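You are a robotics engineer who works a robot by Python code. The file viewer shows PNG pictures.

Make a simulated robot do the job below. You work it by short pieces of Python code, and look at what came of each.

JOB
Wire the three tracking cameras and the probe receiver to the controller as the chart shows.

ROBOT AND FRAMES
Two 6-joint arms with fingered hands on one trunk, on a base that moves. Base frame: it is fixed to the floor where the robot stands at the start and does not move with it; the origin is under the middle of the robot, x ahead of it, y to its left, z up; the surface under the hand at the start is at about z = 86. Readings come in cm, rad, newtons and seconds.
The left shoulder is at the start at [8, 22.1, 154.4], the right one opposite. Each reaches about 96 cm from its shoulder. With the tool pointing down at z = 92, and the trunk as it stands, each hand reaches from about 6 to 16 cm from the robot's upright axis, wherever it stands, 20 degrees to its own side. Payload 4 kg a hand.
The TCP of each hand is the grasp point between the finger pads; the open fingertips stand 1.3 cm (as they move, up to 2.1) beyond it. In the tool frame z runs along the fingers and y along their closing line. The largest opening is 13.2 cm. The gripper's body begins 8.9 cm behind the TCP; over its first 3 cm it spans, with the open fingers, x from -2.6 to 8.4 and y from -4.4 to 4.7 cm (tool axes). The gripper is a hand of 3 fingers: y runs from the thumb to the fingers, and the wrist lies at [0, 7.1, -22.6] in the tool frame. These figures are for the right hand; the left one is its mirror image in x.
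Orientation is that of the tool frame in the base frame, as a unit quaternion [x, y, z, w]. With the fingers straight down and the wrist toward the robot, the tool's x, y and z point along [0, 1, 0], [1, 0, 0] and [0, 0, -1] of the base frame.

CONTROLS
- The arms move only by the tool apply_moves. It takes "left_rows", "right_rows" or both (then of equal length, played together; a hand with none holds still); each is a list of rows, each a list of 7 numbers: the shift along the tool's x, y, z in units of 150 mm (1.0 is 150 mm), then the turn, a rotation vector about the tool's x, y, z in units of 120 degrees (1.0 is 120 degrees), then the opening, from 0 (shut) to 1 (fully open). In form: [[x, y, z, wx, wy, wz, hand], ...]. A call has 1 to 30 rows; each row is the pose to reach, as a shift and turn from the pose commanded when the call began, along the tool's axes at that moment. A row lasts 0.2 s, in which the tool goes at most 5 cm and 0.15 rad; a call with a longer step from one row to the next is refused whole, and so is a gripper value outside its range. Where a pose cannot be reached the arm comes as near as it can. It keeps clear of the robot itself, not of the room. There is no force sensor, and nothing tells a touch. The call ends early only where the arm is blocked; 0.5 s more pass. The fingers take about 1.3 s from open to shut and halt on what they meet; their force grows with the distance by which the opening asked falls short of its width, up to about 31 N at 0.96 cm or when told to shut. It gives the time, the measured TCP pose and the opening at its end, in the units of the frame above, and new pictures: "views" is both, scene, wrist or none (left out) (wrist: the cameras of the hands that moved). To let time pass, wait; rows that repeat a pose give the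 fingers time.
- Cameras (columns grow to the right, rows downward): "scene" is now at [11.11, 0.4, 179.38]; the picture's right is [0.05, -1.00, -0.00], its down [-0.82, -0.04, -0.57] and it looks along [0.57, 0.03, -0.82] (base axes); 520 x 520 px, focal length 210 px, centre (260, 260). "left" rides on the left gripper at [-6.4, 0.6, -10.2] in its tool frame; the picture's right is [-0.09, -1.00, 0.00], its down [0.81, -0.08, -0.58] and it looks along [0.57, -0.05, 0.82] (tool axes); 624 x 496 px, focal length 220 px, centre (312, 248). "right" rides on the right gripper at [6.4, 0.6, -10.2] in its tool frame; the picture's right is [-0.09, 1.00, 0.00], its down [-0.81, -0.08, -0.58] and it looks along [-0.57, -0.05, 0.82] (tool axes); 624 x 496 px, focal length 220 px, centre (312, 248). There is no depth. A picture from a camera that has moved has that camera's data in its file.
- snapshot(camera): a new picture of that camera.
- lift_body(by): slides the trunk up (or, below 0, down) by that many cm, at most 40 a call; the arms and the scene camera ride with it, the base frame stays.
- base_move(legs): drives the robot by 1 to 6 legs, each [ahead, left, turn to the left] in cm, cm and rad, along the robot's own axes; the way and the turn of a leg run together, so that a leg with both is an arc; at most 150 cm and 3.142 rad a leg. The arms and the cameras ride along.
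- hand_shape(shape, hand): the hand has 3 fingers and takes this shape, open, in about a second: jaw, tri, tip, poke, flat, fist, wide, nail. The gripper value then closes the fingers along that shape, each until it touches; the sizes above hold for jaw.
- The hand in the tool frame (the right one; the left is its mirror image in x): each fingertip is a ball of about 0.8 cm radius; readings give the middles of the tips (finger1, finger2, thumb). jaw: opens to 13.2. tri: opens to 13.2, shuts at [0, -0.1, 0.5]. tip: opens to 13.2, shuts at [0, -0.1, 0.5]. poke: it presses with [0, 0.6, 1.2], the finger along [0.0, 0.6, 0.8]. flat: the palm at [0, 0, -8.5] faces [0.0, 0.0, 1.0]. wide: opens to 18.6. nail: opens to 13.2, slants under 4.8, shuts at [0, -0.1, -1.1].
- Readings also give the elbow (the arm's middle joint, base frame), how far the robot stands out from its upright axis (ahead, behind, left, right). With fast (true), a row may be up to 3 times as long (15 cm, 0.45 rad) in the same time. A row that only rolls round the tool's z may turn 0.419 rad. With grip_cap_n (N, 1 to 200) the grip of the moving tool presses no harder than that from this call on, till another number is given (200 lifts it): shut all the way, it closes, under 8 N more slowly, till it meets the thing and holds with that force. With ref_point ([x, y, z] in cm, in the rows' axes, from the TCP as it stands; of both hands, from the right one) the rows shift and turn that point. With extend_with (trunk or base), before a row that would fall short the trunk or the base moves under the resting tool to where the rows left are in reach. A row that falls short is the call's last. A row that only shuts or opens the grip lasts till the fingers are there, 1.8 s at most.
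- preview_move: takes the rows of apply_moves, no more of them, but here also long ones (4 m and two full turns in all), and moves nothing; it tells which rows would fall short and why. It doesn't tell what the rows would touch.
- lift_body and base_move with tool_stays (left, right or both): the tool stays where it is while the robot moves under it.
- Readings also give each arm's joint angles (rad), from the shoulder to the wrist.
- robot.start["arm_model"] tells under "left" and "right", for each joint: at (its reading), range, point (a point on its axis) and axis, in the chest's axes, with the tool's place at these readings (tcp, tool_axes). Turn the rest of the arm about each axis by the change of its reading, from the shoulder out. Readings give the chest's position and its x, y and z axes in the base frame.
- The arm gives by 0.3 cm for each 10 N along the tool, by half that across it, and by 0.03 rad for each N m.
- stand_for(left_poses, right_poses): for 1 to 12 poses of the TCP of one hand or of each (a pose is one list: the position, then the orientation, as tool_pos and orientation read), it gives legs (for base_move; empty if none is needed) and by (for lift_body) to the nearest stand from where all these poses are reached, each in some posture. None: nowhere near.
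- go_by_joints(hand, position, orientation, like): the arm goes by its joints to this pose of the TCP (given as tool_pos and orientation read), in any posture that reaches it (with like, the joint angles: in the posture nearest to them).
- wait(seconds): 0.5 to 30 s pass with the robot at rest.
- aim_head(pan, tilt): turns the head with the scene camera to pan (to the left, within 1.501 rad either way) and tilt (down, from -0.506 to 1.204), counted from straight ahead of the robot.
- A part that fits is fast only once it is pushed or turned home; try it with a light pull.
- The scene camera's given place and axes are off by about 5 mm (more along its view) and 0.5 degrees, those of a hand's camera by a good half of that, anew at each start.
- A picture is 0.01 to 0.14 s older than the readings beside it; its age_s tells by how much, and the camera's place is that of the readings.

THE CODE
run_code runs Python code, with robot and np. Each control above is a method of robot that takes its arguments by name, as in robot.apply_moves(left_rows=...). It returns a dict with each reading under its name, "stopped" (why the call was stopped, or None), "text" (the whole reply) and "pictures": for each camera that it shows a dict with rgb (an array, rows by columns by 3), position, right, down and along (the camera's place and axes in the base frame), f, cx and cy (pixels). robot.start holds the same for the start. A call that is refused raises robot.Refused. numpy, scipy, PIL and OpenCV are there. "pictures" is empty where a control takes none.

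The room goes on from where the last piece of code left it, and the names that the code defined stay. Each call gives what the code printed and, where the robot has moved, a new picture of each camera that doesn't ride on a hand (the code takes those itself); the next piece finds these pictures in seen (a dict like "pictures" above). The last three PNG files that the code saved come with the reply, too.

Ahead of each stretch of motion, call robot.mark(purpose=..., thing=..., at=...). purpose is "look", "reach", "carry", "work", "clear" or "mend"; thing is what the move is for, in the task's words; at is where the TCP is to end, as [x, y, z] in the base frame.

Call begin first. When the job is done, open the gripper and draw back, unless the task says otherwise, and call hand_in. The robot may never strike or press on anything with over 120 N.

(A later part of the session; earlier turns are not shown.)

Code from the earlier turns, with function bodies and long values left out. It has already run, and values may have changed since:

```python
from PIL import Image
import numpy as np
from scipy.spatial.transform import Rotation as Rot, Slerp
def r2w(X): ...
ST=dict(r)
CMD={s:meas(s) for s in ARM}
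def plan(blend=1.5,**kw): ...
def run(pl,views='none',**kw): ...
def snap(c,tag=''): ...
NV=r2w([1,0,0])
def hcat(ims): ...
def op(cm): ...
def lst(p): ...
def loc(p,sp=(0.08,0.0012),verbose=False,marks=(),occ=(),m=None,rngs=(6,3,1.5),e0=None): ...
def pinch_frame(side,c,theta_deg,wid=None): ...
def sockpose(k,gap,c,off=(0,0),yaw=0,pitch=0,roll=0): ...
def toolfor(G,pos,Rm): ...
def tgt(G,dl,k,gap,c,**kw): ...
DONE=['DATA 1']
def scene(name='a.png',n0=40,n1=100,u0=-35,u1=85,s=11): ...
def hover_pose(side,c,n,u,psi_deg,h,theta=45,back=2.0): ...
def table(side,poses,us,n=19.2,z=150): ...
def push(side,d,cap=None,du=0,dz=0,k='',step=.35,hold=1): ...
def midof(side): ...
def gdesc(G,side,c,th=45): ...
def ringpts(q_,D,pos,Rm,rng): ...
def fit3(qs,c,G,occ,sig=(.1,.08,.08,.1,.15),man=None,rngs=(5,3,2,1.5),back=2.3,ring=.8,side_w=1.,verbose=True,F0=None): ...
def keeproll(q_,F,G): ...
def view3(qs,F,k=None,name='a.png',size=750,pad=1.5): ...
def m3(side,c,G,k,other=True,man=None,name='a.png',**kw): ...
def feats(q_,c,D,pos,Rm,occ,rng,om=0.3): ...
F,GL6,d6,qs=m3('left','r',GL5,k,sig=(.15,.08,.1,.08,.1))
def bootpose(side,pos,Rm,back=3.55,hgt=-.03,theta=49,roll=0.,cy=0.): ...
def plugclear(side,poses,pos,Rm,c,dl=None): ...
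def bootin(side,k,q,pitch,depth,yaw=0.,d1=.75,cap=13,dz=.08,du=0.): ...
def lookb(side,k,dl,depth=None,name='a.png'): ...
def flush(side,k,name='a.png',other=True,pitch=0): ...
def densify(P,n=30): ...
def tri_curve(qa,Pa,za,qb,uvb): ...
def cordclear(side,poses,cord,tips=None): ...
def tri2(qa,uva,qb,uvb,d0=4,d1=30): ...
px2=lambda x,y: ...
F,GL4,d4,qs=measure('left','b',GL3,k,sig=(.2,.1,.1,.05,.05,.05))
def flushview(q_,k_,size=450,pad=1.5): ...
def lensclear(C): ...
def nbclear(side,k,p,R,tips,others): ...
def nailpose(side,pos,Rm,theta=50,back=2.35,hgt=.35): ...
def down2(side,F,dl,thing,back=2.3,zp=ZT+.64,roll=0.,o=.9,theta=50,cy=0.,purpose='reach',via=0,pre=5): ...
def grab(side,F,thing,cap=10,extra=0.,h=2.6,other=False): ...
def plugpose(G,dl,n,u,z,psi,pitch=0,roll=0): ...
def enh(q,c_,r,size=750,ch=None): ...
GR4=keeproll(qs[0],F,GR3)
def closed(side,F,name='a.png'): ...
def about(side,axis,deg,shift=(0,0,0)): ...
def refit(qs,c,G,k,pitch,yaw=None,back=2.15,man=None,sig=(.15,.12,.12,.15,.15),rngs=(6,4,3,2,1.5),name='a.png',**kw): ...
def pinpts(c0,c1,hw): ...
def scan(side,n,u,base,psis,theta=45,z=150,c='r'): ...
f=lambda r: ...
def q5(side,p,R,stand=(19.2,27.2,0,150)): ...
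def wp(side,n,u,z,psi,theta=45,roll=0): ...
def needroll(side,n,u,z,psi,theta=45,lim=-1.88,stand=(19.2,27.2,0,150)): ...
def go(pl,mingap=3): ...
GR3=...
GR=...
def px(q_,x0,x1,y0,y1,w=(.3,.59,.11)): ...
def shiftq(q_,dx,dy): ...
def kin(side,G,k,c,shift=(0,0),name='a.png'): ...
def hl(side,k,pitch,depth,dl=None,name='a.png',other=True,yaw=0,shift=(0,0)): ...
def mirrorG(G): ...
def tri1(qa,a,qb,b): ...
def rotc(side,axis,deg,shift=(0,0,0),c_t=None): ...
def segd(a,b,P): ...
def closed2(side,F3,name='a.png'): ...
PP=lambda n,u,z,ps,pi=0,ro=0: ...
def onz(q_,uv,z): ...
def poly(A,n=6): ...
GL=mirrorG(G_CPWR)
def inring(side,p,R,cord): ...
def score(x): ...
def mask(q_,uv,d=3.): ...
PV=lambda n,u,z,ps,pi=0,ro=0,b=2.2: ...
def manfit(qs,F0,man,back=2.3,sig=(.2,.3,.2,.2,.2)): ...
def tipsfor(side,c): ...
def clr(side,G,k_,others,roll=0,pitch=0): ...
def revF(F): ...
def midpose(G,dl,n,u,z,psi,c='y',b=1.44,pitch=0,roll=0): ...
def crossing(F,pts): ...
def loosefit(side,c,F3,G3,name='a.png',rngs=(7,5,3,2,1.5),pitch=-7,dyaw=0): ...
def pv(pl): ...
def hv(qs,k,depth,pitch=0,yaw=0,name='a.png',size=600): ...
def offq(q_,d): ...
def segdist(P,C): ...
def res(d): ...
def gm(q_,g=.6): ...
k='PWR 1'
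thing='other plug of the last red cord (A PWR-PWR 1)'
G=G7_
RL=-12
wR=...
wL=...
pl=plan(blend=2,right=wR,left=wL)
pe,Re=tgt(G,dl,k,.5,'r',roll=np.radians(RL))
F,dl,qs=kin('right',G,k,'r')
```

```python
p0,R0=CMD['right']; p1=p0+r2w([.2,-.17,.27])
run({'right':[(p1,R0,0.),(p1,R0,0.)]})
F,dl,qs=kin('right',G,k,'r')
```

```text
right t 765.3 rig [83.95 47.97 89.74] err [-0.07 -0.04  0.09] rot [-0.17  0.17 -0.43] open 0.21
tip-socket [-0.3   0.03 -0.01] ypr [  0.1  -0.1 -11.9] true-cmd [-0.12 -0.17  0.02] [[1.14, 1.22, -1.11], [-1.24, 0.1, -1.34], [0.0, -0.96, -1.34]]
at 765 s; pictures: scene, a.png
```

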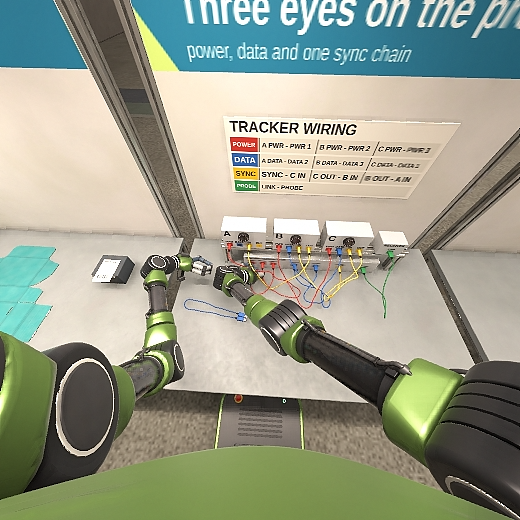

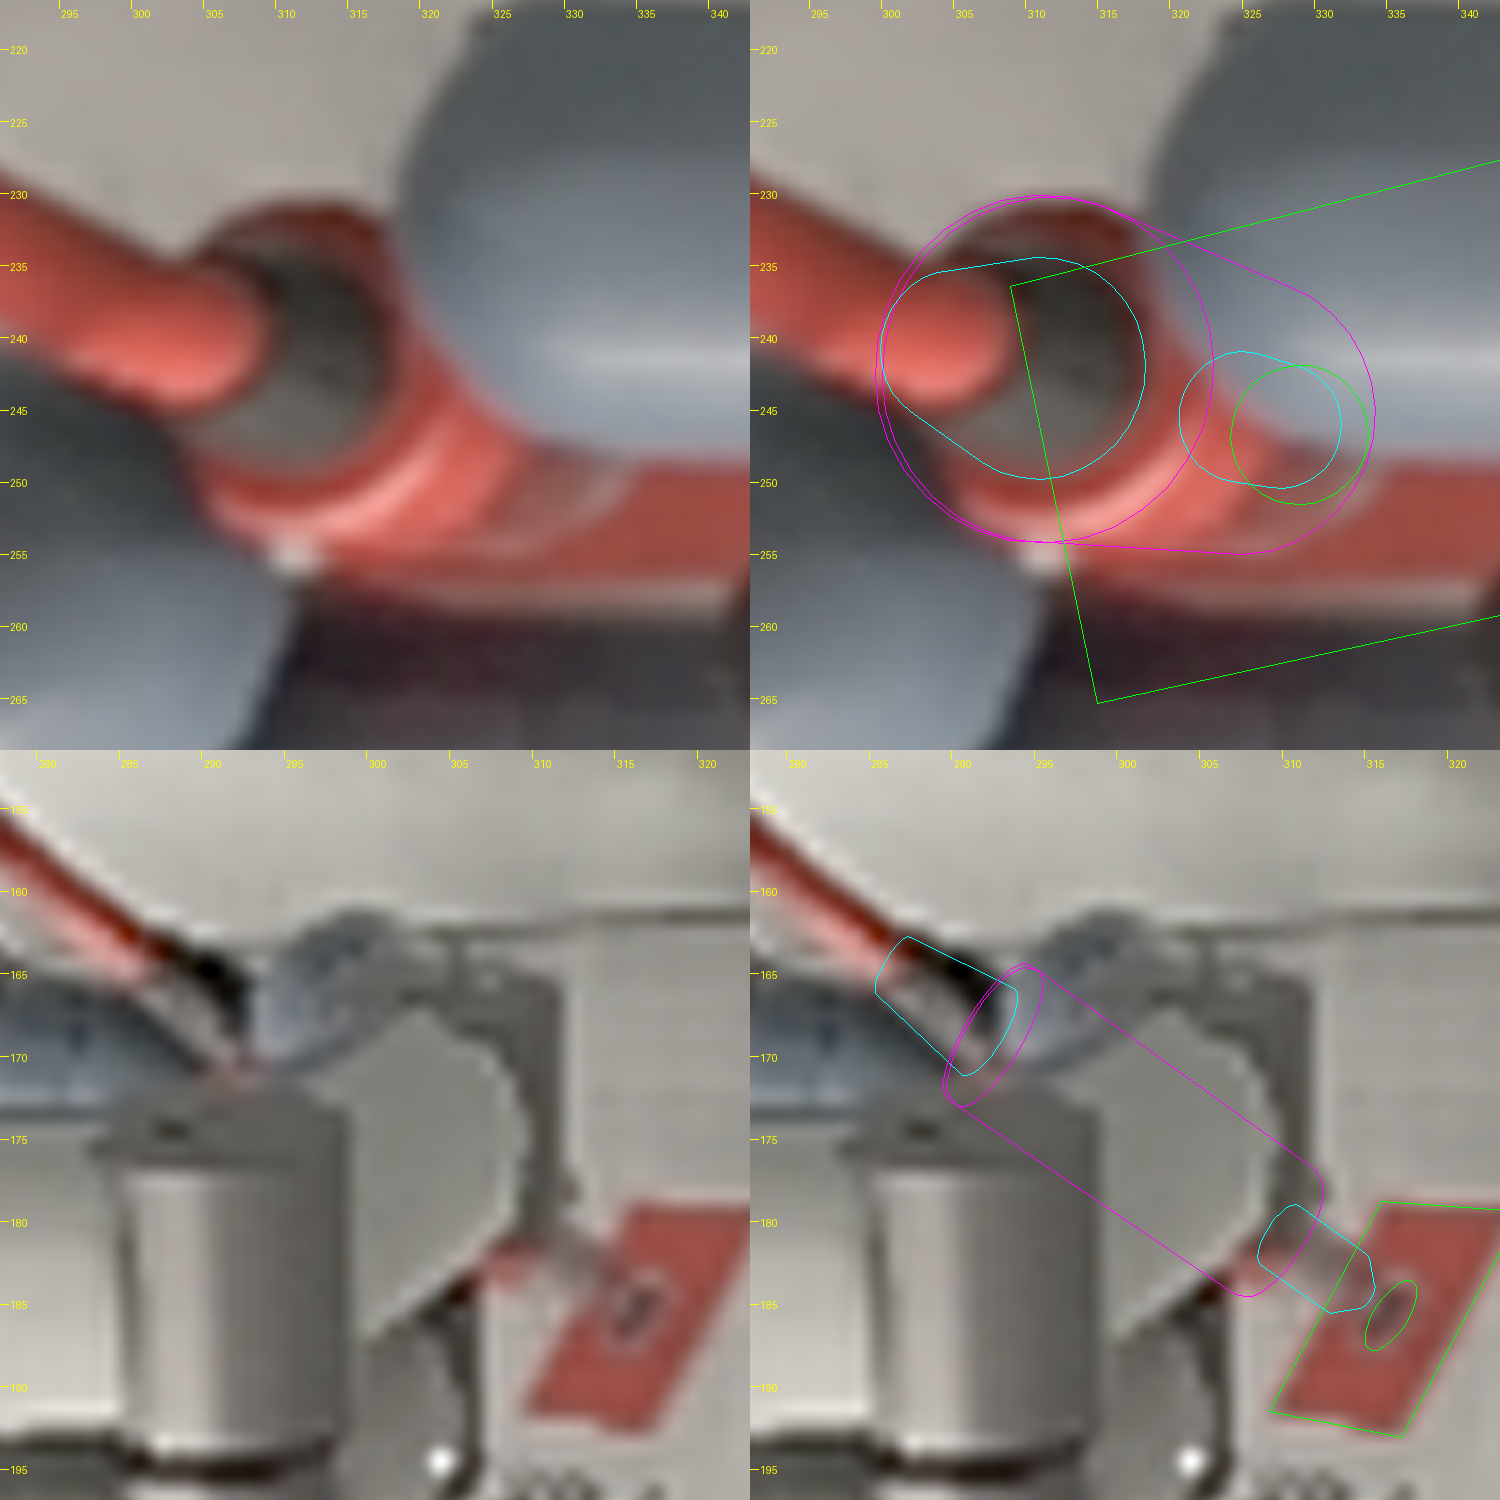

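```python
r=push('right',1.0,cap=11,du=-.02,k=k,step=.25)
qs=lookb('right',k,dl,depth=.4)
```

```text
right t 766.6 rig [84.64 47.68 89.56] err [-0.39 -0.31 -0.09] rot [-0.33 -0.3  -0.39] open 0.16
lag [-0.2  -0.02 -0.12] tips [[1.14, 1.22, -1.11], [-1.22, 0.01, -1.28], [0.02, -0.83, -1.35]] rel seated plug [[-2.2, 1.17, -0.37], [-1.19, -0.57, 1.37], [-2.13, -1.12, 0.29]]
at 767 s; pictures: scene, a.png
```

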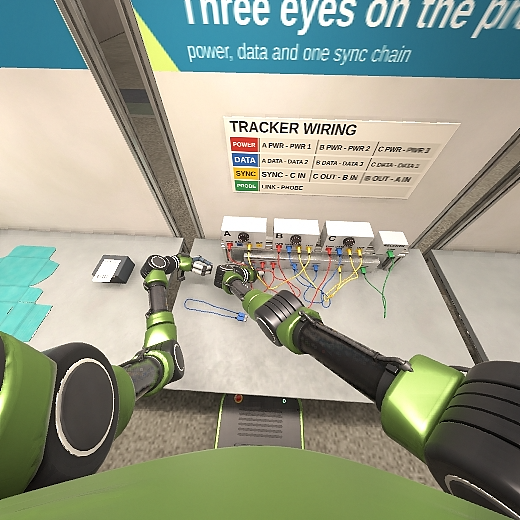

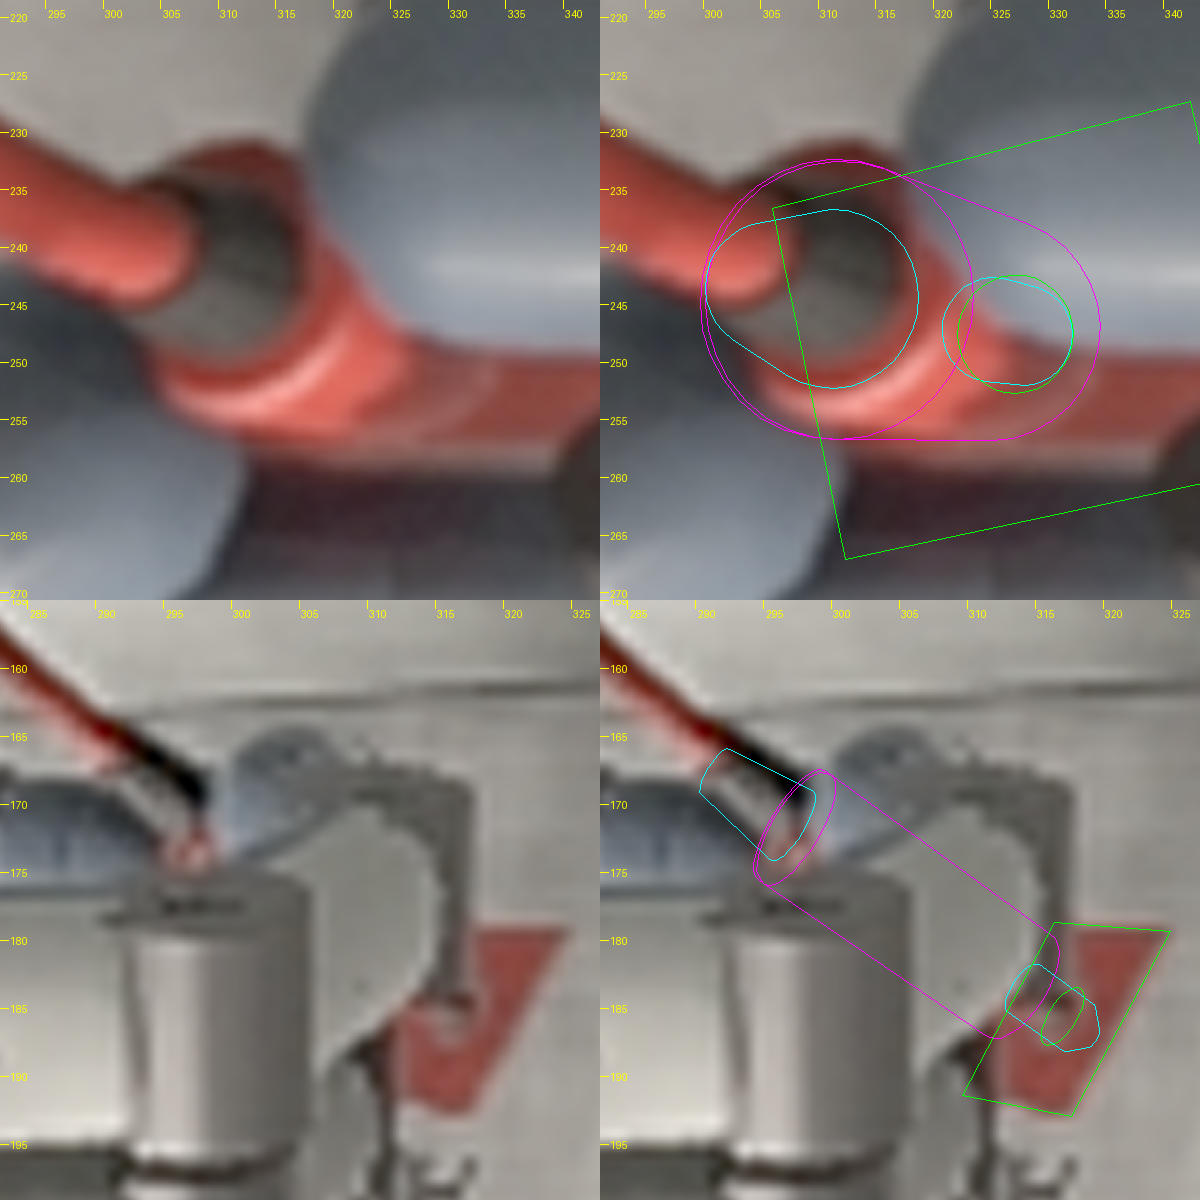

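```python
r=push('right',.7,cap=14,du=.02,dz=.12,k=k,step=.2)
qs=lookb('right',k,dl)
```

```text
right t 768.0 rig [85.29 47.84 89.71] err [-0.44 -0.16 -0.06] rot [-0.28 -0.15 -0.22] open 0.1
lag [-0.33 -0.04 -0.11] tips [[1.14, 1.22, -1.11], [-1.22, -0.06, -1.27], [-0.05, -0.8, -1.42]] rel seated plug [[-2.15, 1.17, -0.24], [-1.15, -0.64, 1.48], [-2.08, -1.1, 0.52]]
at 768 s; pictures: scene, a.png
```

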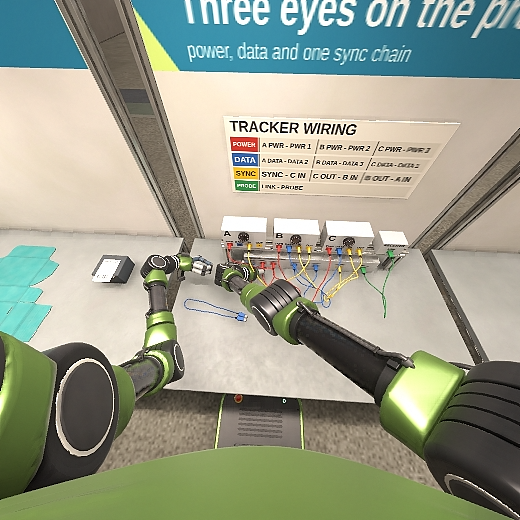

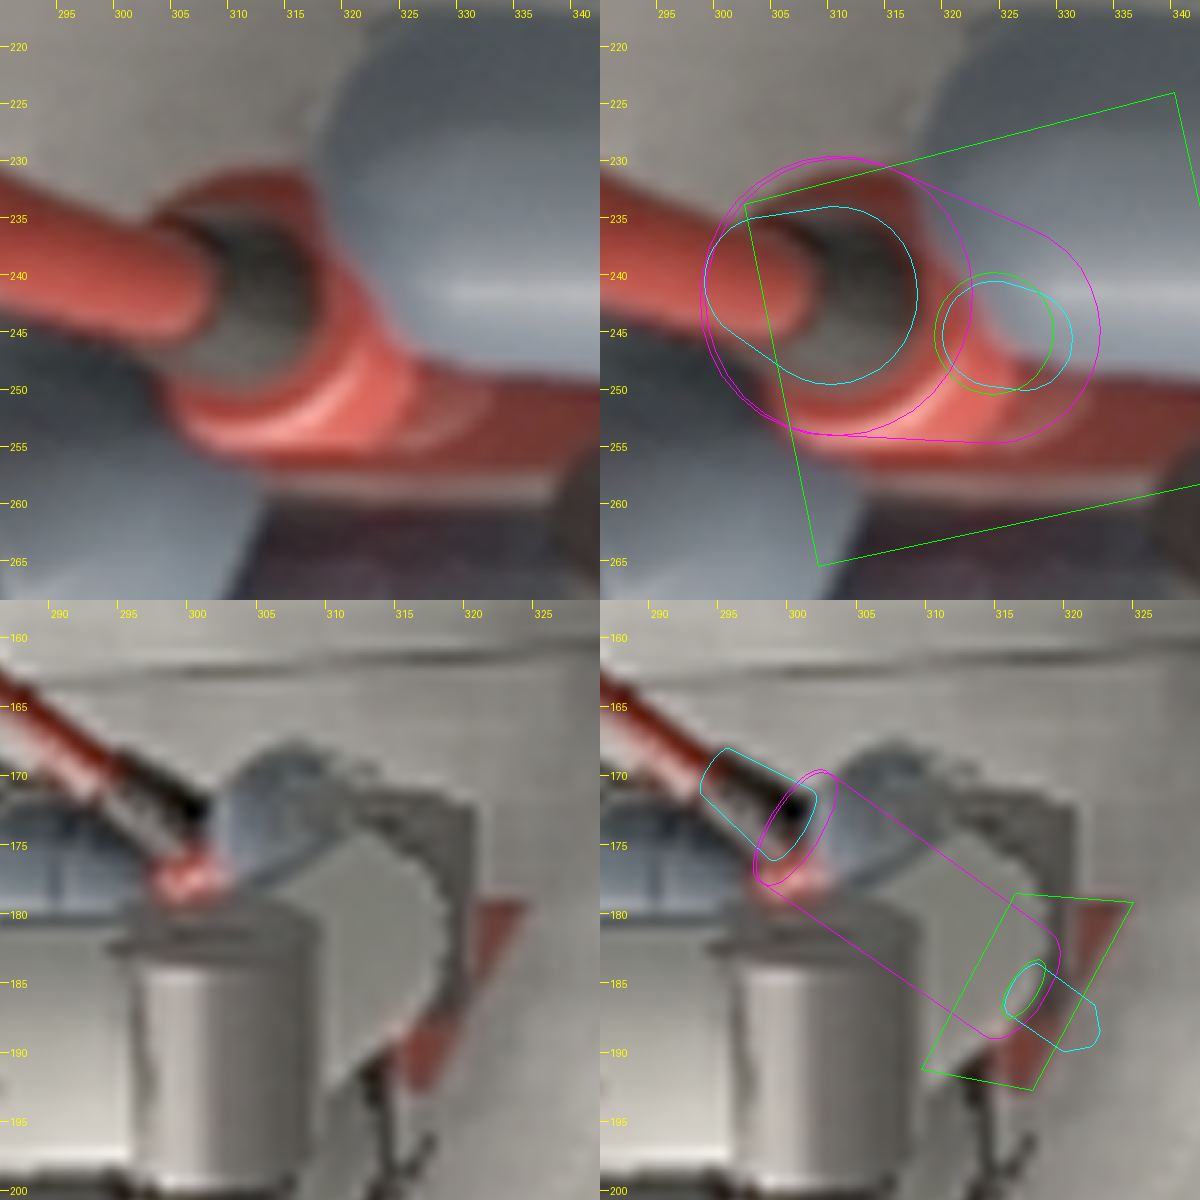

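```python
r=push('right',.25,k=k,dz=-.03,step=.25)
qs=lookb('right',k,dl)
```

```text
right t 768.3 rig [85.29 47.84 89.7 ] err [-0.69 -0.17 -0.04] rot [-0.28 -0.15 -0.22] open 0.1
lag [-0.58 -0.04 -0.08] tips [[1.14, 1.22, -1.11], [-1.22, -0.06, -1.27], [-0.05, -0.8, -1.42]] rel seated plug [[-2.15, 1.17, -0.24], [-1.15, -0.64, 1.48], [-2.08, -1.11, 0.52]]
at 768 s; pictures: scene, a.png
```

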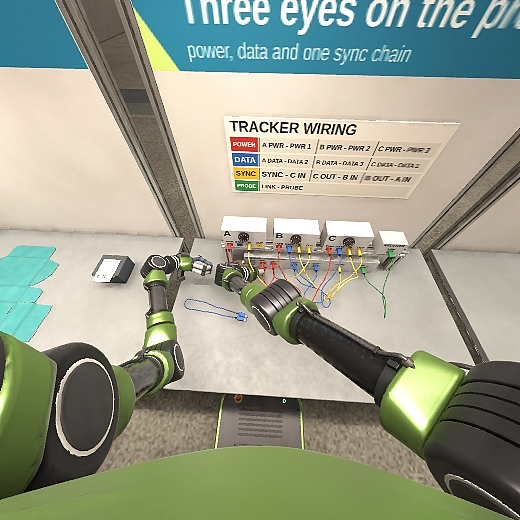

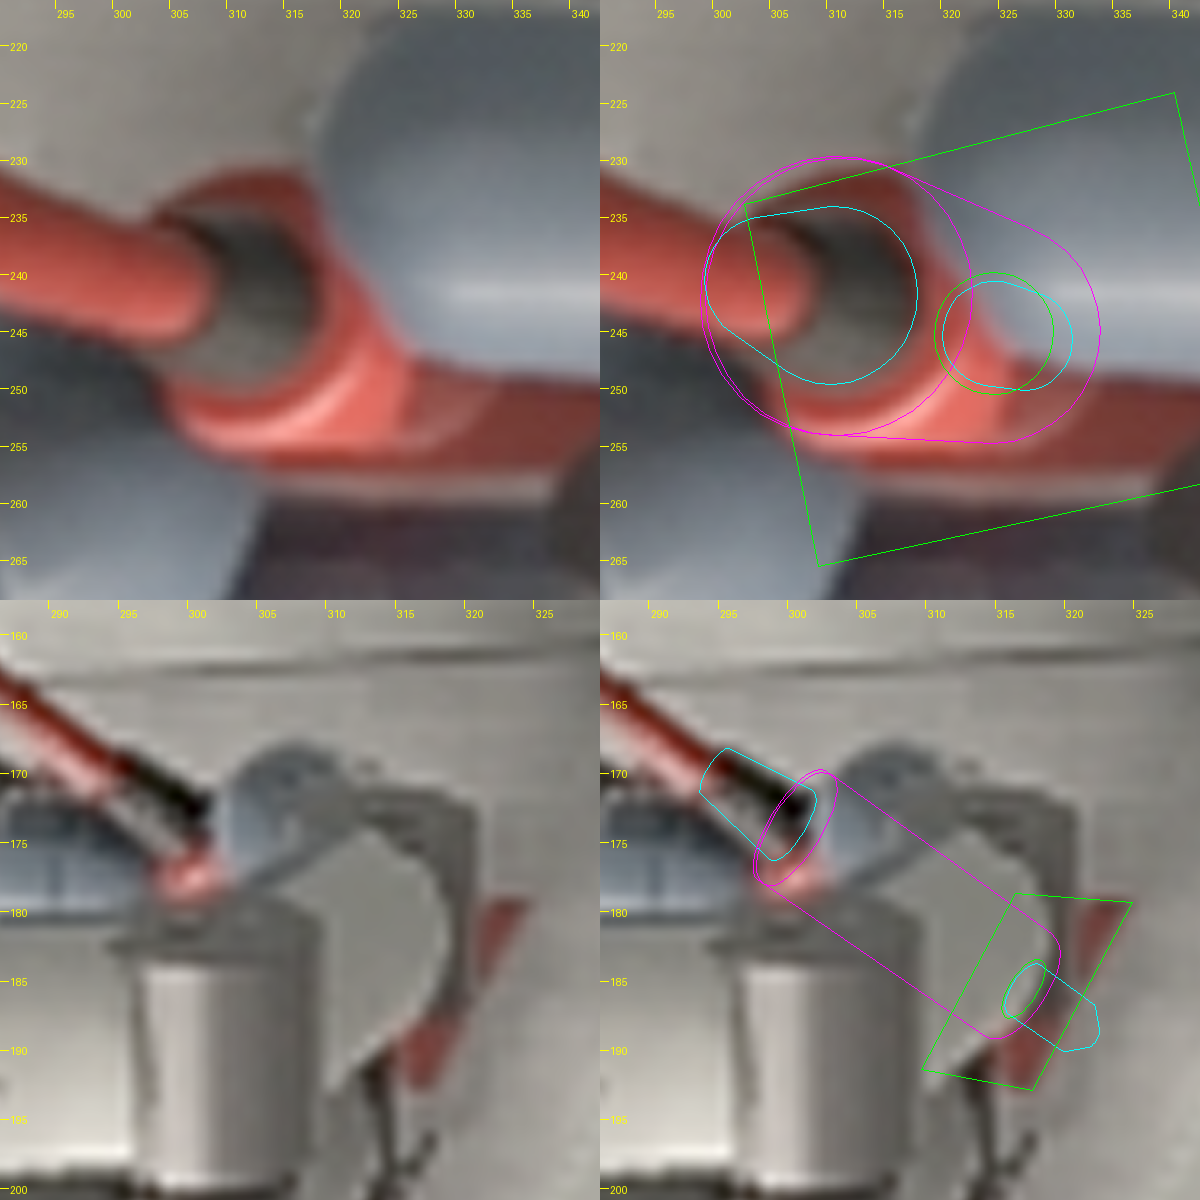

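```python
r=push('right',.15,k=k,step=.25,hold=1); qs=lookb('right',k,dl,name='b.png')
r=push('right',-1.05,cap=9,k=k)
qs=lookb('right',k,dl)
print(ST['right_joint angles'])
```

```text
right t 769.2 rig [85.28 47.82 89.72] err [-0.84 -0.19 -0.02] rot [-0.27 -0.05 -0.22] open 0.1
lag [-0.73 -0.06 -0.07] tips [[1.14, 1.22, -1.11], [-1.22, -0.06, -1.27], [-0.05, -0.8, -1.42]] rel seated plug [[-2.16, 1.14, -0.23], [-1.15, -0.66, 1.49], [-2.08, -1.13, 0.53]]
right t 770.7 rig [84.81 47.72 89.9 ] err [-0.26 -0.29  0.16] rot [-0.22 -0.45 -0.36] open 0.0
lag [-0.1  -0.16  0.2 ] tips [[1.19, 1.28, -0.91], [-1.22, -0.01, -1.26], [-0.05, -0.8, -1.42]] rel seated plug [[-2.43, 1.1, -0.11], [-1.56, -0.72, 1.76], [-2.5, -1.22, 0.8]]
[-0.731, 0.684, 0.0, 0.487, -0.942, -1.48, 0.047]
at 771 s; pictures: scene, b.png, a.png
```

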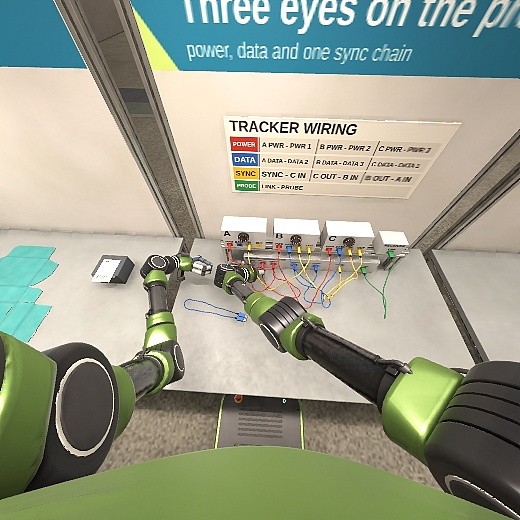

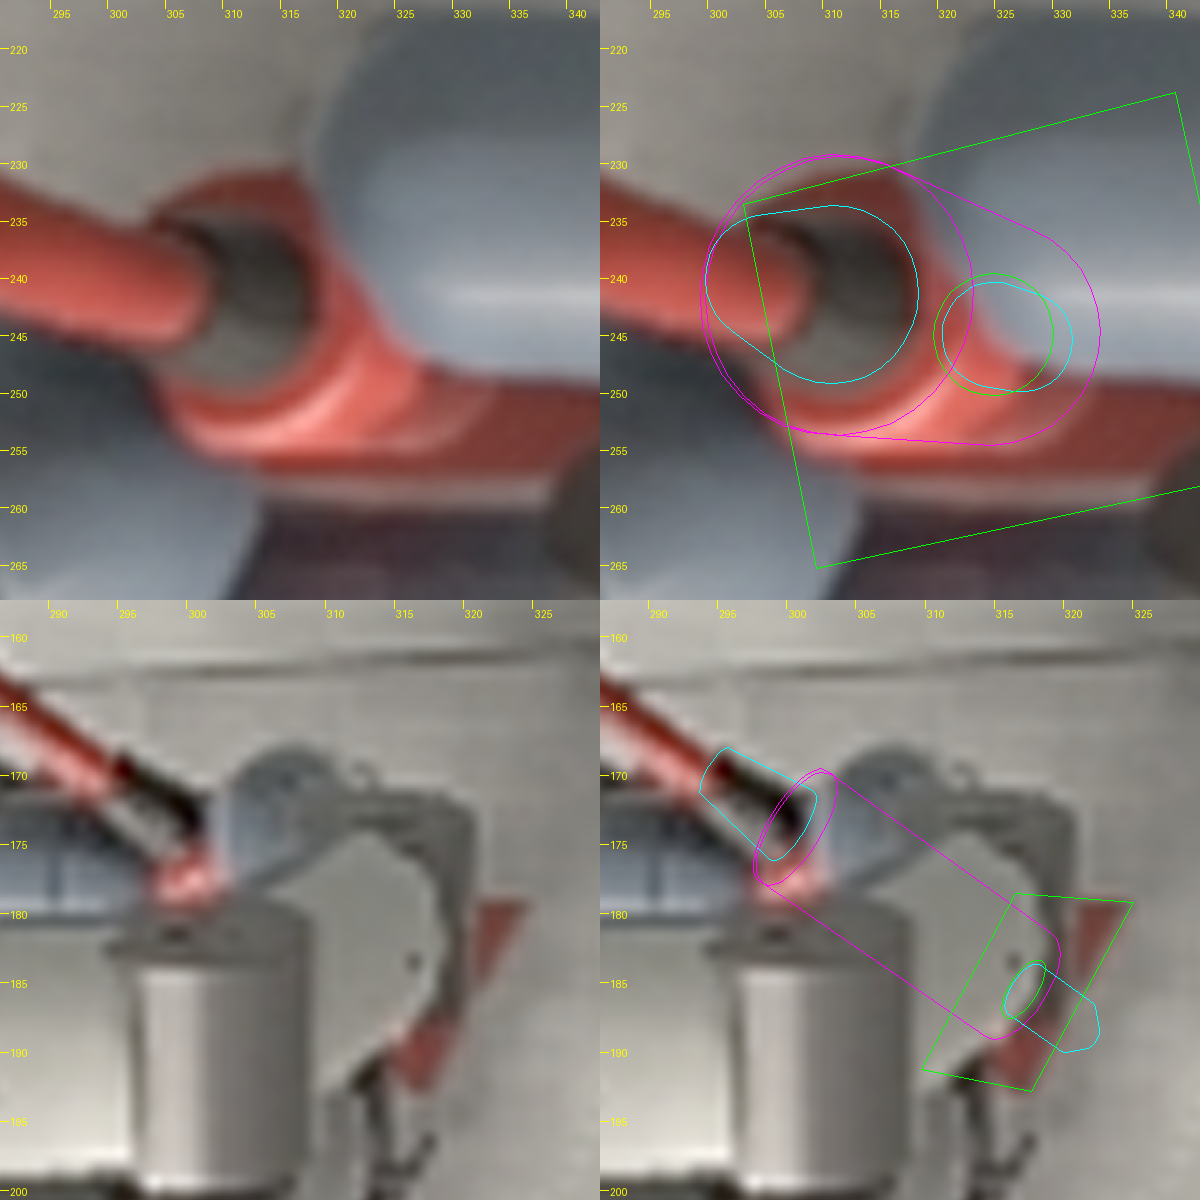

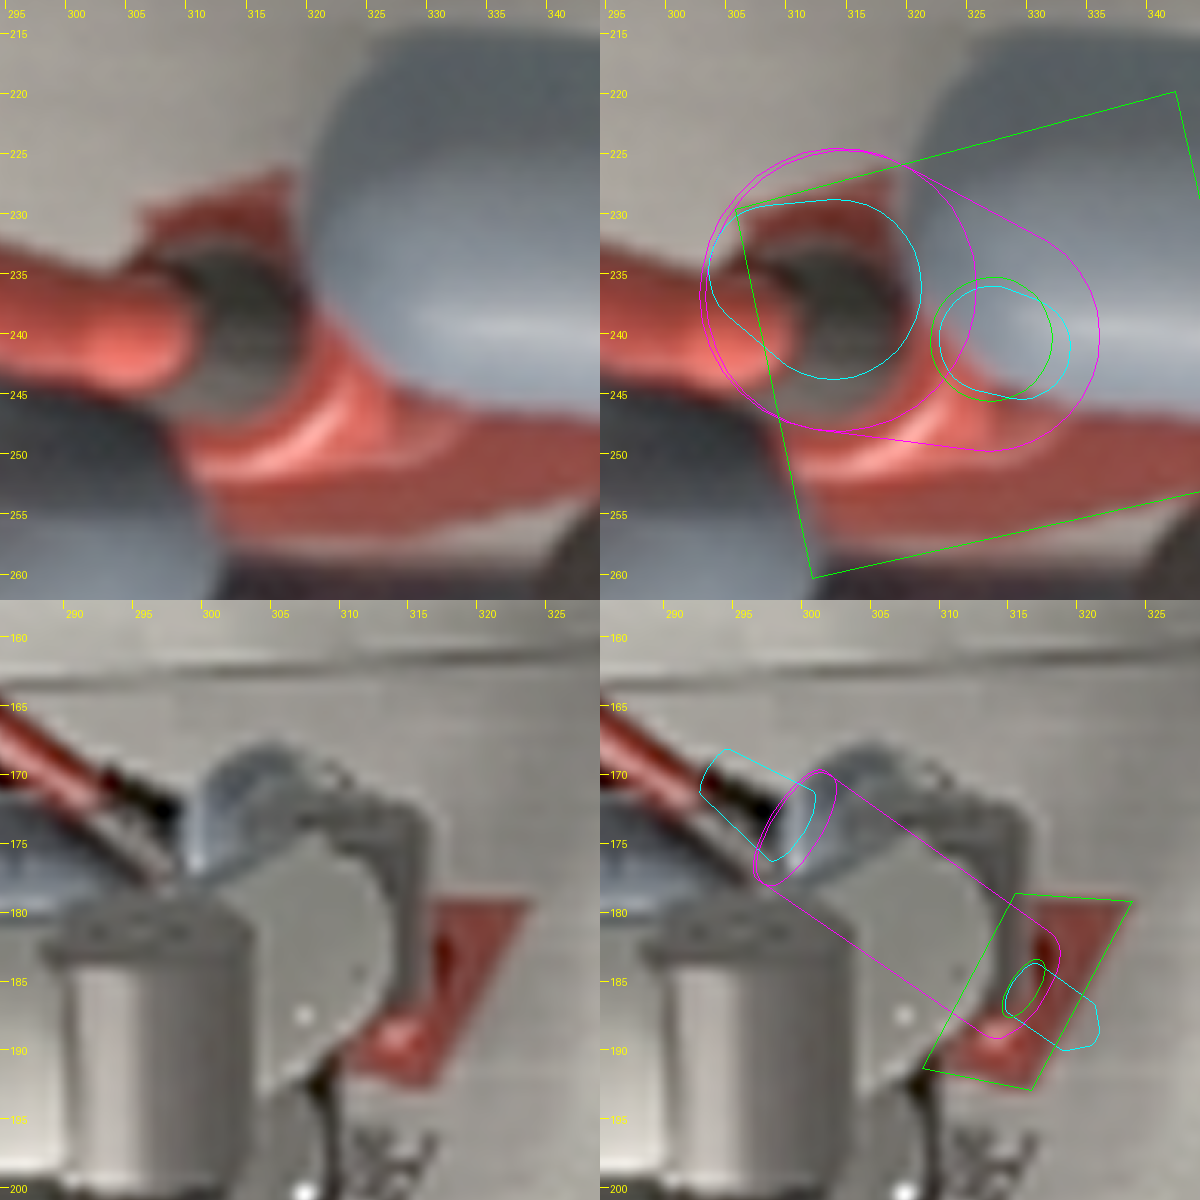

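```python
p0,R0=CMD['right']; pe=p0-NV*3.6+[0,0,1.8]
robot.mark(purpose='clear',thing='plug in PWR 1',at=lst(pe))
run({'right':[(p0+[0,0,-.12],R0,op(.6)),(p0-NV*.05+[0,0,-.12],R0,op(1.15)),(p0-NV*.6+[0,0,.1],R0,op(1.3)),(p0-NV*1.9+[0,0,.8],R0,op(1.3)),(pe,R0,op(1.3))]})
ql=loc(snap('left'),sp=(.15,.002)); qr=loc(snap('right'),sp=(.15,.002))
hcat([flushview(ql,'PWR 1'),flushview(ql,'PWR 2'),flushview(qr,'PWR 1')]).save('a.png')
hcat([Image.fromarray(q_['rgb']).resize((880,700)) for q_ in (qr,ql)]).save('b.png')
q=scene('c.png',50,92,10,85,13)
```

```text
right t 773.0 rig [80.89 47.71 91.87] err [-0.58 -0.3   0.33] rot [-0.22 -0.19 -0.35] open 1.32
at 773 s; pictures: scene, a.png, b.png, c.png
```

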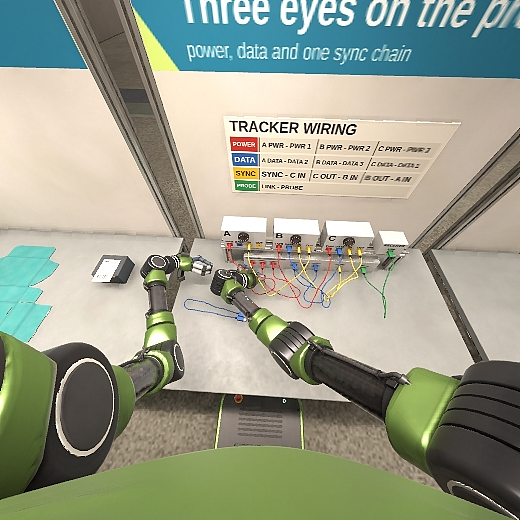

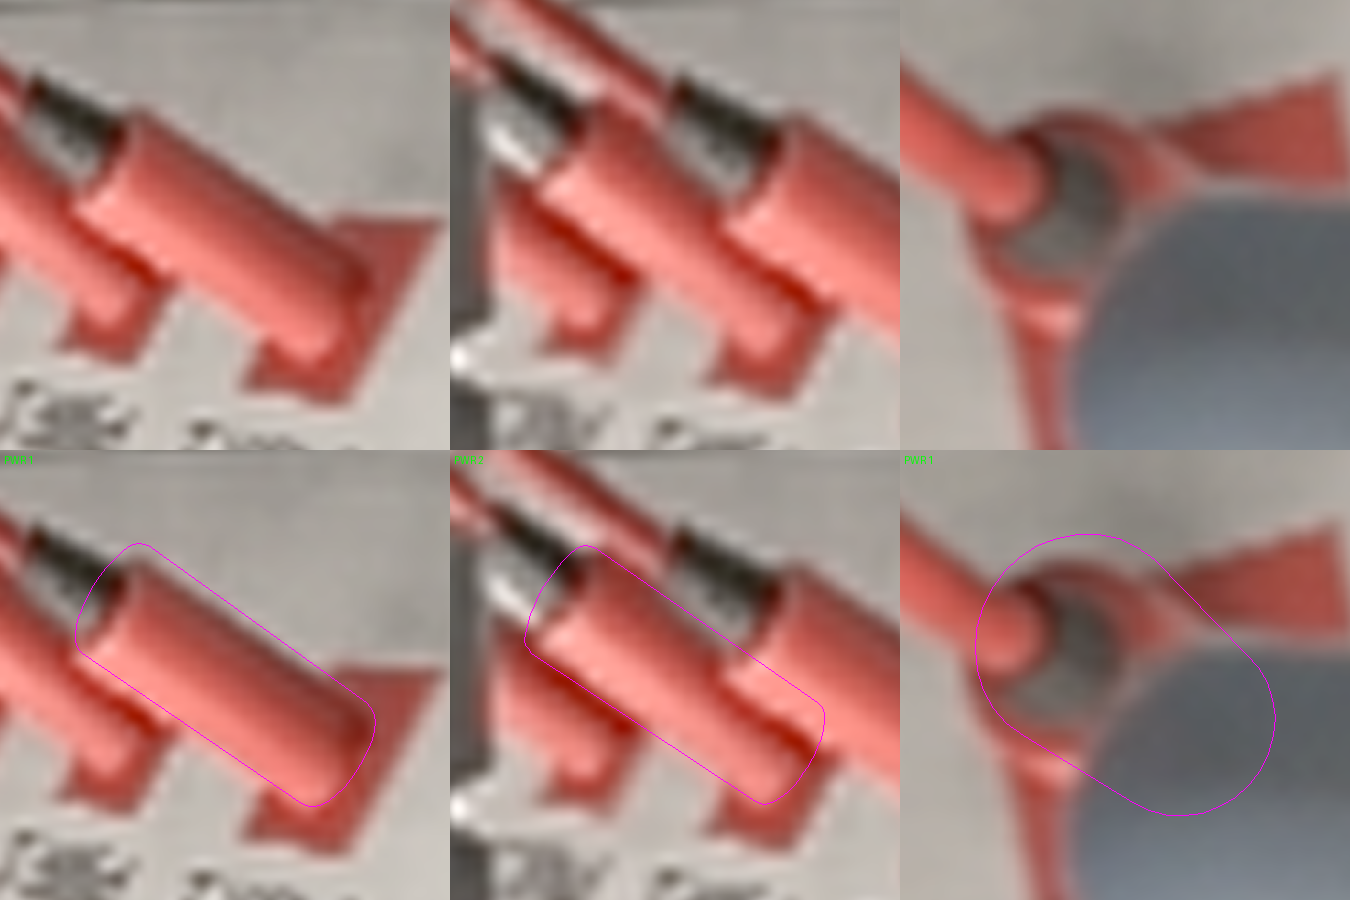

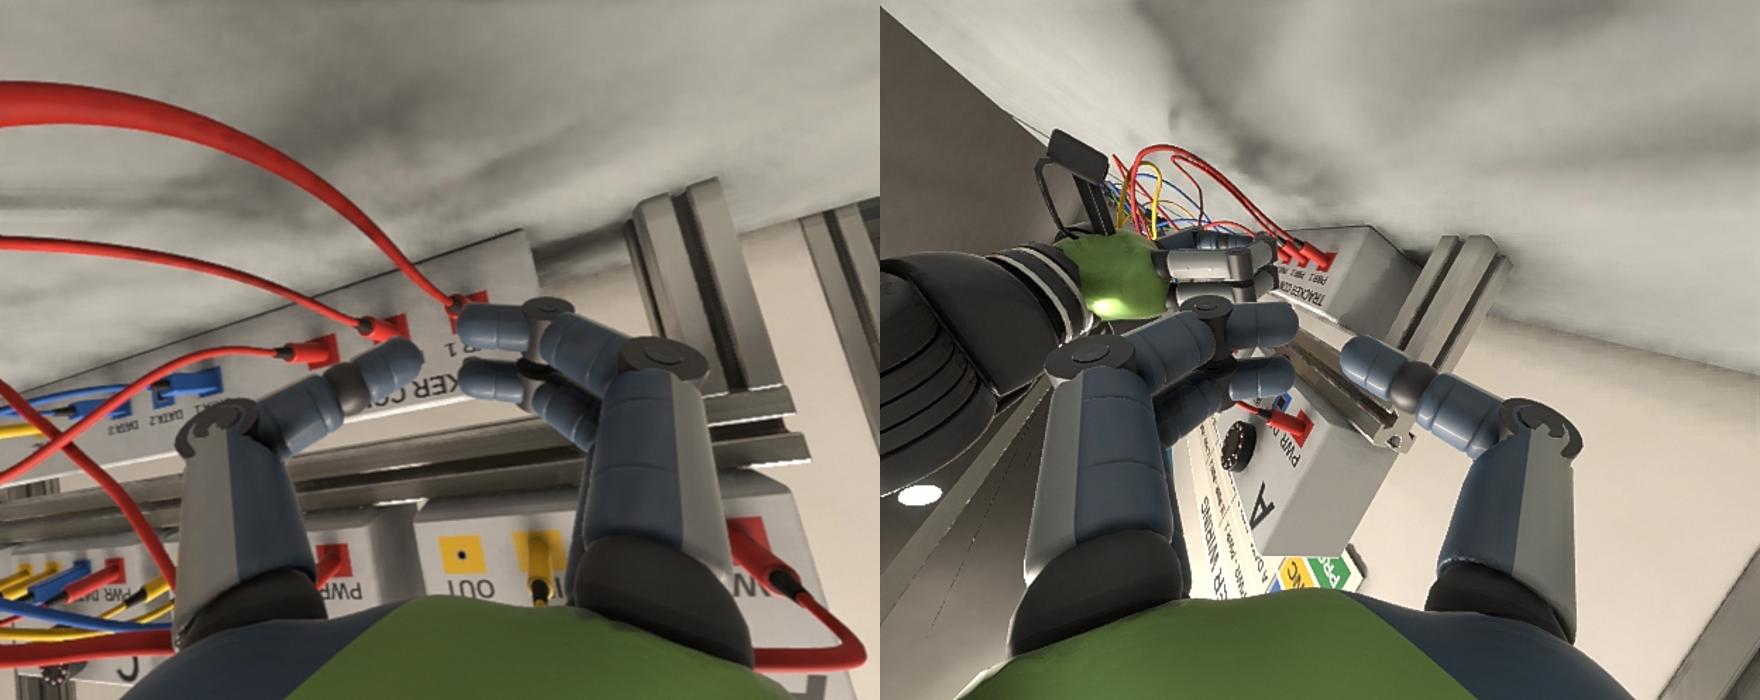

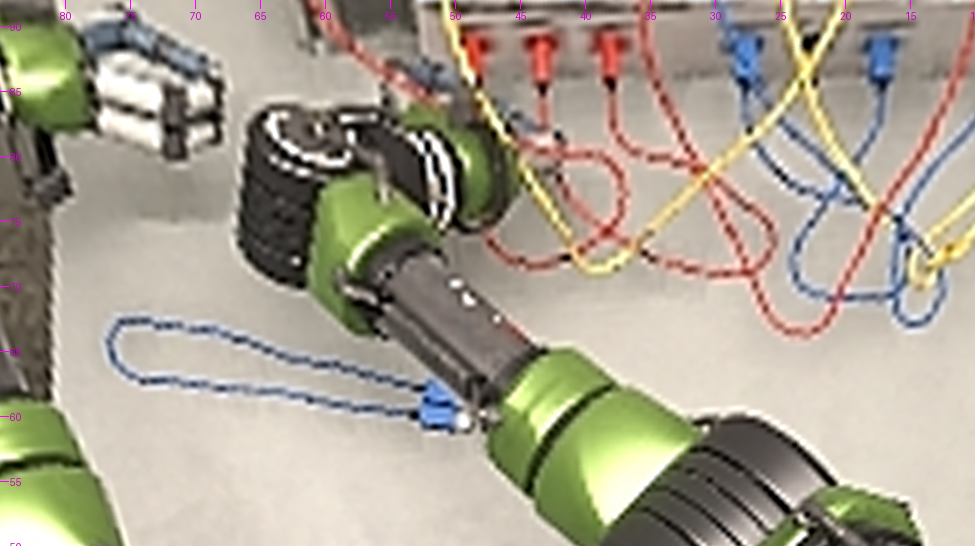

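```python
DONE.append('PWR 1')
for n_,g_,s_ in (('GL',GL,'left'),('GL4',GL4,'left'),('GL6',GL6,'left'),('GR',GR,'right'),('GR3',GR3,'right'),('GR4',GR4,'right')): print(n_,*gdesc(g_,s_,'b'))
print(ST['right_joint angles'],[ (k_,v) for k_,v in ST.items() if 'chest' in k_ or 'base' in k_])
```

```text
GL front face from pinch [ 2.78  0.63 -0.1 ] yaw,pitch,roll [18.1 -2.7  3.8]
GL4 front face from pinch [ 2.17  0.1  -0.3 ] yaw,pitch,roll [ 5.3 -1.1  5.2]
GL6 front face from pinch [2.44 0.54 0.26] yaw,pitch,roll [19.9 13.6  2.6]
GR front face from pinch [ 2.32 -0.39 -0.16] yaw,pitch,roll [-14.1  -5.3  -5.5]
GR3 front face from pinch [ 2.33 -0.4  -0.13] yaw,pitch,roll [-11.4   8.4  -7.2]
GR4 front face from pinch [ 2.54 -0.24 -0.21] yaw,pitch,roll [-7.2  6.  -3.9]
[-0.78, 0.497, 0.0, 0.874, -0.925, -1.637, -0.091] [('chest position', [28.69, 34.55, 149.1]), ('chest axes', [[0.9705, -0.2409, -0.0025], [0.2409, 0.9705, -0.0013], [0.0027, 0.0007, 1.0]])]
at 773 s; pictures: none, as the robot has not moved
```

```python
def Gof(side,back,yaw,pitch,roll=None,hz=-.2):
    M,dy=pinch_frame(side,'b',45); roll=(4 if side=='left' else -4) if roll is None else roll
    Rp=Rot.from_euler('ZYX',[yaw,-pitch,roll],degrees=True).as_matrix()
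    return (midof(side)+M@(Rp[:,0]*back+[0,0,hz]),M@Rp)
print(gdesc(Gof('left',2.17,5.3,-1.1),'left','b'))
for side_,sx in (('left',1),('right',-1)):
    for yaw in (5,12,19):
        print(side_,'yaw',sx*yaw)
        for pitch in (-6,0,6,12):
            g=Gof(side_,2.35,sx*yaw,pitch); print('   pitch',pitch,'A DATA',clr(side_,g,'A DATA',['A PWR','A IN']),' DATA 2',clr(side_,g,'DATA 2',['DATA 1','DATA 3'])[:2])
gl=Gof('left',2.35,8,0); gr=Gof('right',2.35,-8,4)
pick=hover_pose('left','b',60,51,-98,0,theta=46,back=2.3); d2=toolfor(gl,*sockpose('DATA 2',-1.29,'b')); pickR=hover_pose('right','b',62,51,70,0,theta=46,back=2.3); ad=toolfor(gr,*sockpose('A DATA',-1.29,'b'))
for z in (149,145,142,139):
    table('left',[pick,d2],[40.4,36,32],n=18.6,z=z)
for z in (149,145,142): table('right',[pickR,ad],[40.4,36,32],n=18.6,z=z)
```

```text
('front face from pinch', array([ 2.16,  0.2 , -0.24]), 'yaw,pitch,roll', array([ 5.3, -1.1,  4. ]))
left yaw 5
   pitch -6 A DATA ({'A PWR': [-0.19, -0.41], 'A IN': [0.13, 1.06]}, 0.35, -0.47)  DATA 2 ({'DATA 1': [0.34, -0.11], 'DATA 3': [0.39, 1.46]}, 0.35)
   pitch 0 A DATA ({'A PWR': [-0.12, -0.2], 'A IN': [0.15, 1.16]}, 0.05, -0.75)  DATA 2 ({'DATA 1': [0.38, 0.11], 'DATA 3': [0.41, 1.56]}, 0.05)
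   pitch 6 A DATA ({'A PWR': [-0.04, -0.05], 'A IN': [0.16, 1.26]}, -0.24, -0.95)  DATA 2 ({'DATA 1': [0.43, 0.33], 'DATA 3': [0.42, 1.64]}, -0.24)
   pitch 12 A DATA ({'A PWR': [0.06, 0.12], 'A IN': [0.14, 1.35]}, -0.52, -1.12)  DATA 2 ({'DATA 1': [0.42, 0.5], 'DATA 3': [0.4, 1.72]}, -0.52)
left yaw 12
   pitch -6 A DATA ({'A PWR': [-0.48, -0.51], 'A IN': [0.15, 0.8]}, 0.38, -0.32)  DATA 2 ({'DATA 1': [-0.1, -0.3], 'DATA 3': [0.43, 1.27]}, 0.38)
   pitch 0 A DATA ({'A PWR': [-0.37, -0.34], 'A IN': [0.18, 0.92]}, 0.2, -0.51)  DATA 2 ({'DATA 1': [-0.02, -0.07], 'DATA 3': [0.45, 1.37]}, 0.2)
   pitch 6 A DATA ({'A PWR': [-0.26, -0.16], 'A IN': [0.21, 1.03]}, 0.01, -0.72)  DATA 2 ({'DATA 1': [0.01, 0.08], 'DATA 3': [0.47, 1.46]}, 0.01)
   pitch 12 A DATA ({'A PWR': [-0.2, 0.02], 'A IN': [0.23, 1.15]}, -0.26, -1.02)  DATA 2 ({'DATA 1': [0.01, 0.24], 'DATA 3': [0.49, 1.56]}, -0.26)
left yaw 19
   pitch -6 A DATA ({'A PWR': [-0.57, -0.37], 'A IN': [0.29, 0.63]}, 0.43, -0.11)  DATA 2 ({'DATA 1': [-0.38, -0.35], 'DATA 3': [0.56, 1.16]}, 0.43)
   pitch 0 A DATA ({'A PWR': [-0.54, -0.2], 'A IN': [0.33, 0.76]}, 0.25, -0.27)  DATA 2 ({'DATA 1': [-0.39, -0.17], 'DATA 3': [0.59, 1.27]}, 0.25)
   pitch 6 A DATA ({'A PWR': [-0.53, -0.04], 'A IN': [0.36, 0.89]}, 0.08, -0.53)  DATA 2 ({'DATA 1': [-0.39, 0.02], 'DATA 3': [0.62, 1.37]}, 0.08)
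   pitch 12 A DATA ({'A PWR': [-0.53, 0.13], 'A IN': [0.39, 1.02]}, -0.08, -0.71)  DATA 2 ({'DATA 1': [-0.39, 0.19], 'DATA 3': [0.64, 1.48]}, -0.08)
right yaw -5
   pitch -6 A DATA ({'A PWR': [0.13, 1.06], 'A IN': [-0.19, -0.41]}, 0.35, 1.41)  DATA 2 ({'DATA 1': [0.39, 1.46], 'DATA 3': [0.34, -0.11]}, 0.35)
   pitch 0 A DATA ({'A PWR': [0.15, 1.16], 'A IN': [-0.12, -0.2]}, 0.05, 1.5)  DATA 2 ({'DATA 1': [0.41, 1.56], 'DATA 3': [0.38, 0.11]}, 0.05)
   pitch 6 A DATA ({'A PWR': [0.16, 1.26], 'A IN': [-0.04, -0.05]}, -0.24, 1.52)  DATA 2 ({'DATA 1': [0.42, 1.64], 'DATA 3': [0.43, 0.33]}, -0.24)
   pitch 12 A DATA ({'A PWR': [0.14, 1.35], 'A IN': [0.06, 0.12]}, -0.52, 1.53)  DATA 2 ({'DATA 1': [0.4, 1.72], 'DATA 3': [0.42, 0.5]}, -0.52)
right yaw -12
   pitch -6 A DATA ({'A PWR': [0.15, 0.8], 'A IN': [-0.48, -0.51]}, 0.38, 1.51)  DATA 2 ({'DATA 1': [0.43, 1.27], 'DATA 3': [-0.1, -0.3]}, 0.38)
   pitch 0 A DATA ({'A PWR': [0.18, 0.92], 'A IN': [-0.37, -0.34]}, 0.2, 1.59)  DATA 2 ({'DATA 1': [0.45, 1.37], 'DATA 3': [-0.02, -0.07]}, 0.2)
   pitch 6 A DATA ({'A PWR': [0.21, 1.03], 'A IN': [-0.26, -0.16]}, 0.01, 1.59)  DATA 2 ({'DATA 1': [0.47, 1.46], 'DATA 3': [0.01, 0.08]}, 0.01)
   pitch 12 A DATA ({'A PWR': [0.23, 1.15], 'A IN': [-0.2, 0.02]}, -0.26, 1.54)  DATA 2 ({'DATA 1': [0.49, 1.56], 'DATA 3': [0.01, 0.24]}, -0.26)
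right yaw -19
   pitch -6 A DATA ({'A PWR': [0.29, 0.63], 'A IN': [-0.57, -0.37]}, 0.43, 1.61)  DATA 2 ({'DATA 1': [0.56, 1.16], 'DATA 3': [-0.38, -0.35]}, 0.43)
   pitch 0 A DATA ({'A PWR': [0.33, 0.76], 'A IN': [-0.54, -0.2]}, 0.25, 1.67)  DATA 2 ({'DATA 1': [0.59, 1.27], 'DATA 3': [-0.39, -0.17]}, 0.25)
   pitch 6 A DATA ({'A PWR': [0.36, 0.89], 'A IN': [-0.53, -0.04]}, 0.08, 1.67)  DATA 2 ({'DATA 1': [0.62, 1.37], 'DATA 3': [-0.39, 0.02]}, 0.08)
   pitch 12 A DATA ({'A PWR': [0.39, 1.02], 'A IN': [-0.53, 0.13]}, -0.08, 1.55)  DATA 2 ({'DATA 1': [0.64, 1.48], 'DATA 3': [-0.39, 0.19]}, -0.08)
Traceback (most recent call last):
  File "code569", line 14, in <module>
    table('left',[pick,d2],[40.4,36,32],n=18.6,z=z)
    ~~~~~^^^^^^^^^^^^^^^^^^^^^^^^^^^^^^^^^^^^^^^^^^
  File "code62", line 11, in table
    o=[q for q in sols(side,(n,u,0,z),*rigpose(*p)) if q[5]<0]
                  ~~~~^^^^^^^^^^^^^^^^^^^^^^^^^^^^^
  File "code22", line 3, in sols
    Rb=Rz(stand[2]); C=Rb; c=np.array([stand[0],stand[1],stand[3]])+Rb@np.array([0.8,0,-.28])
TypeError: 'numpy.ndarray' object is not callable
at 773 s; pictures: none, as the robot has not moved
```

```python
def Rz(a): return np.array([[np.cos(a),-np.sin(a),0],[np.sin(a),np.cos(a),0],[0,0,1.]])
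for z in (149,145,142,139):
    table('left',[pick,d2],[40.4,36,32],n=18.6,z=z)
for z in (149,145,142): table('right',[pickR,ad],[40.4,36,32],n=18.6,z=z)
```

```text
left 18.6 40.4 149 ['0.09[0.6 -1.0 -2.9|1.7]', 'far']
left 18.6 36 149 ['-0.05[0.7 -1.1 -3.1|1.7]', '0.21[-0.7 -1.3 -0.0|0.5]']
left 18.6 32 149 ['-0.13[0.7 -1.1 3.1|1.7]', '0.46[-0.7 -1.4 -0.2|0.8]']
left 18.6 40.4 145 ['0.17[0.6 -1.1 -2.8|1.8]', '0.14[-0.7 -1.4 -0.0|0.5]']
left 18.6 36 145 ['0.03[0.7 -1.1 -3.0|1.8]', '0.48[-0.7 -1.5 -0.2|0.8]']
left 18.6 32 145 ['-0.07[0.7 -1.2 -3.1|1.8]', '0.50[-0.7 -1.5 -0.3|1.0]']
left 18.6 40.4 142 ['0.22[0.6 -1.1 -2.8|1.9]', '0.36[-0.7 -1.5 -0.1|0.7]']
left 18.6 36 142 ['0.09[0.6 -1.2 -2.9|1.9]', '0.44[-0.7 -1.6 -0.2|0.9]']
left 18.6 32 142 ['-0.01[0.7 -1.3 -3.0|1.9]', '0.43[-0.7 -1.6 -0.3|1.1]']
left 18.6 40.4 139 ['0.27[0.6 -1.2 -2.7|2.0]', '0.40[-0.7 -1.6 -0.2|0.8]']
left 18.6 36 139 ['0.14[0.6 -1.3 -2.9|2.0]', '0.37[-0.7 -1.6 -0.3|1.0]']
left 18.6 32 139 ['0.04[0.7 -1.4 -3.0|2.0]', '0.36[-0.7 -1.6 -0.4|1.2]']
right 18.6 40.4 149 ['0.95[-0.5 -0.9 -1.1|1.6]', '0.27[-0.7 -1.7 -0.4|1.1]']
right 18.6 36 149 ['1.03[-0.6 -0.9 -1.0|1.5]', '0.30[-0.7 -1.7 -0.3|0.9]']
right 18.6 32 149 ['0.96[-0.6 -0.9 -0.9|1.4]', '0.31[-0.7 -1.6 -0.2|0.6]']
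right 18.6 40.4 145 ['0.82[-0.5 -1.0 -1.2|1.7]', '0.18[-0.7 -1.8 -0.5|1.2]']
right 18.6 36 145 ['0.90[-0.5 -1.0 -1.1|1.7]', '0.21[-0.7 -1.8 -0.4|1.0]']
right 18.6 32 145 ['0.96[-0.6 -1.0 -1.0|1.6]', '0.26[-0.7 -1.7 -0.3|0.8]']
right 18.6 40.4 142 ['0.73[-0.5 -1.0 -1.2|1.8]', '0.13[-0.7 -1.9 -0.5|1.3]']
right 18.6 36 142 ['0.81[-0.5 -1.1 -1.1|1.8]', '0.15[-0.7 -1.9 -0.4|1.1]']
right 18.6 32 142 ['0.89[-0.5 -1.1 -1.1|1.7]', '0.19[-0.7 -1.8 -0.3|0.9]']
at 773 s; pictures: none, as the robot has not moved
```

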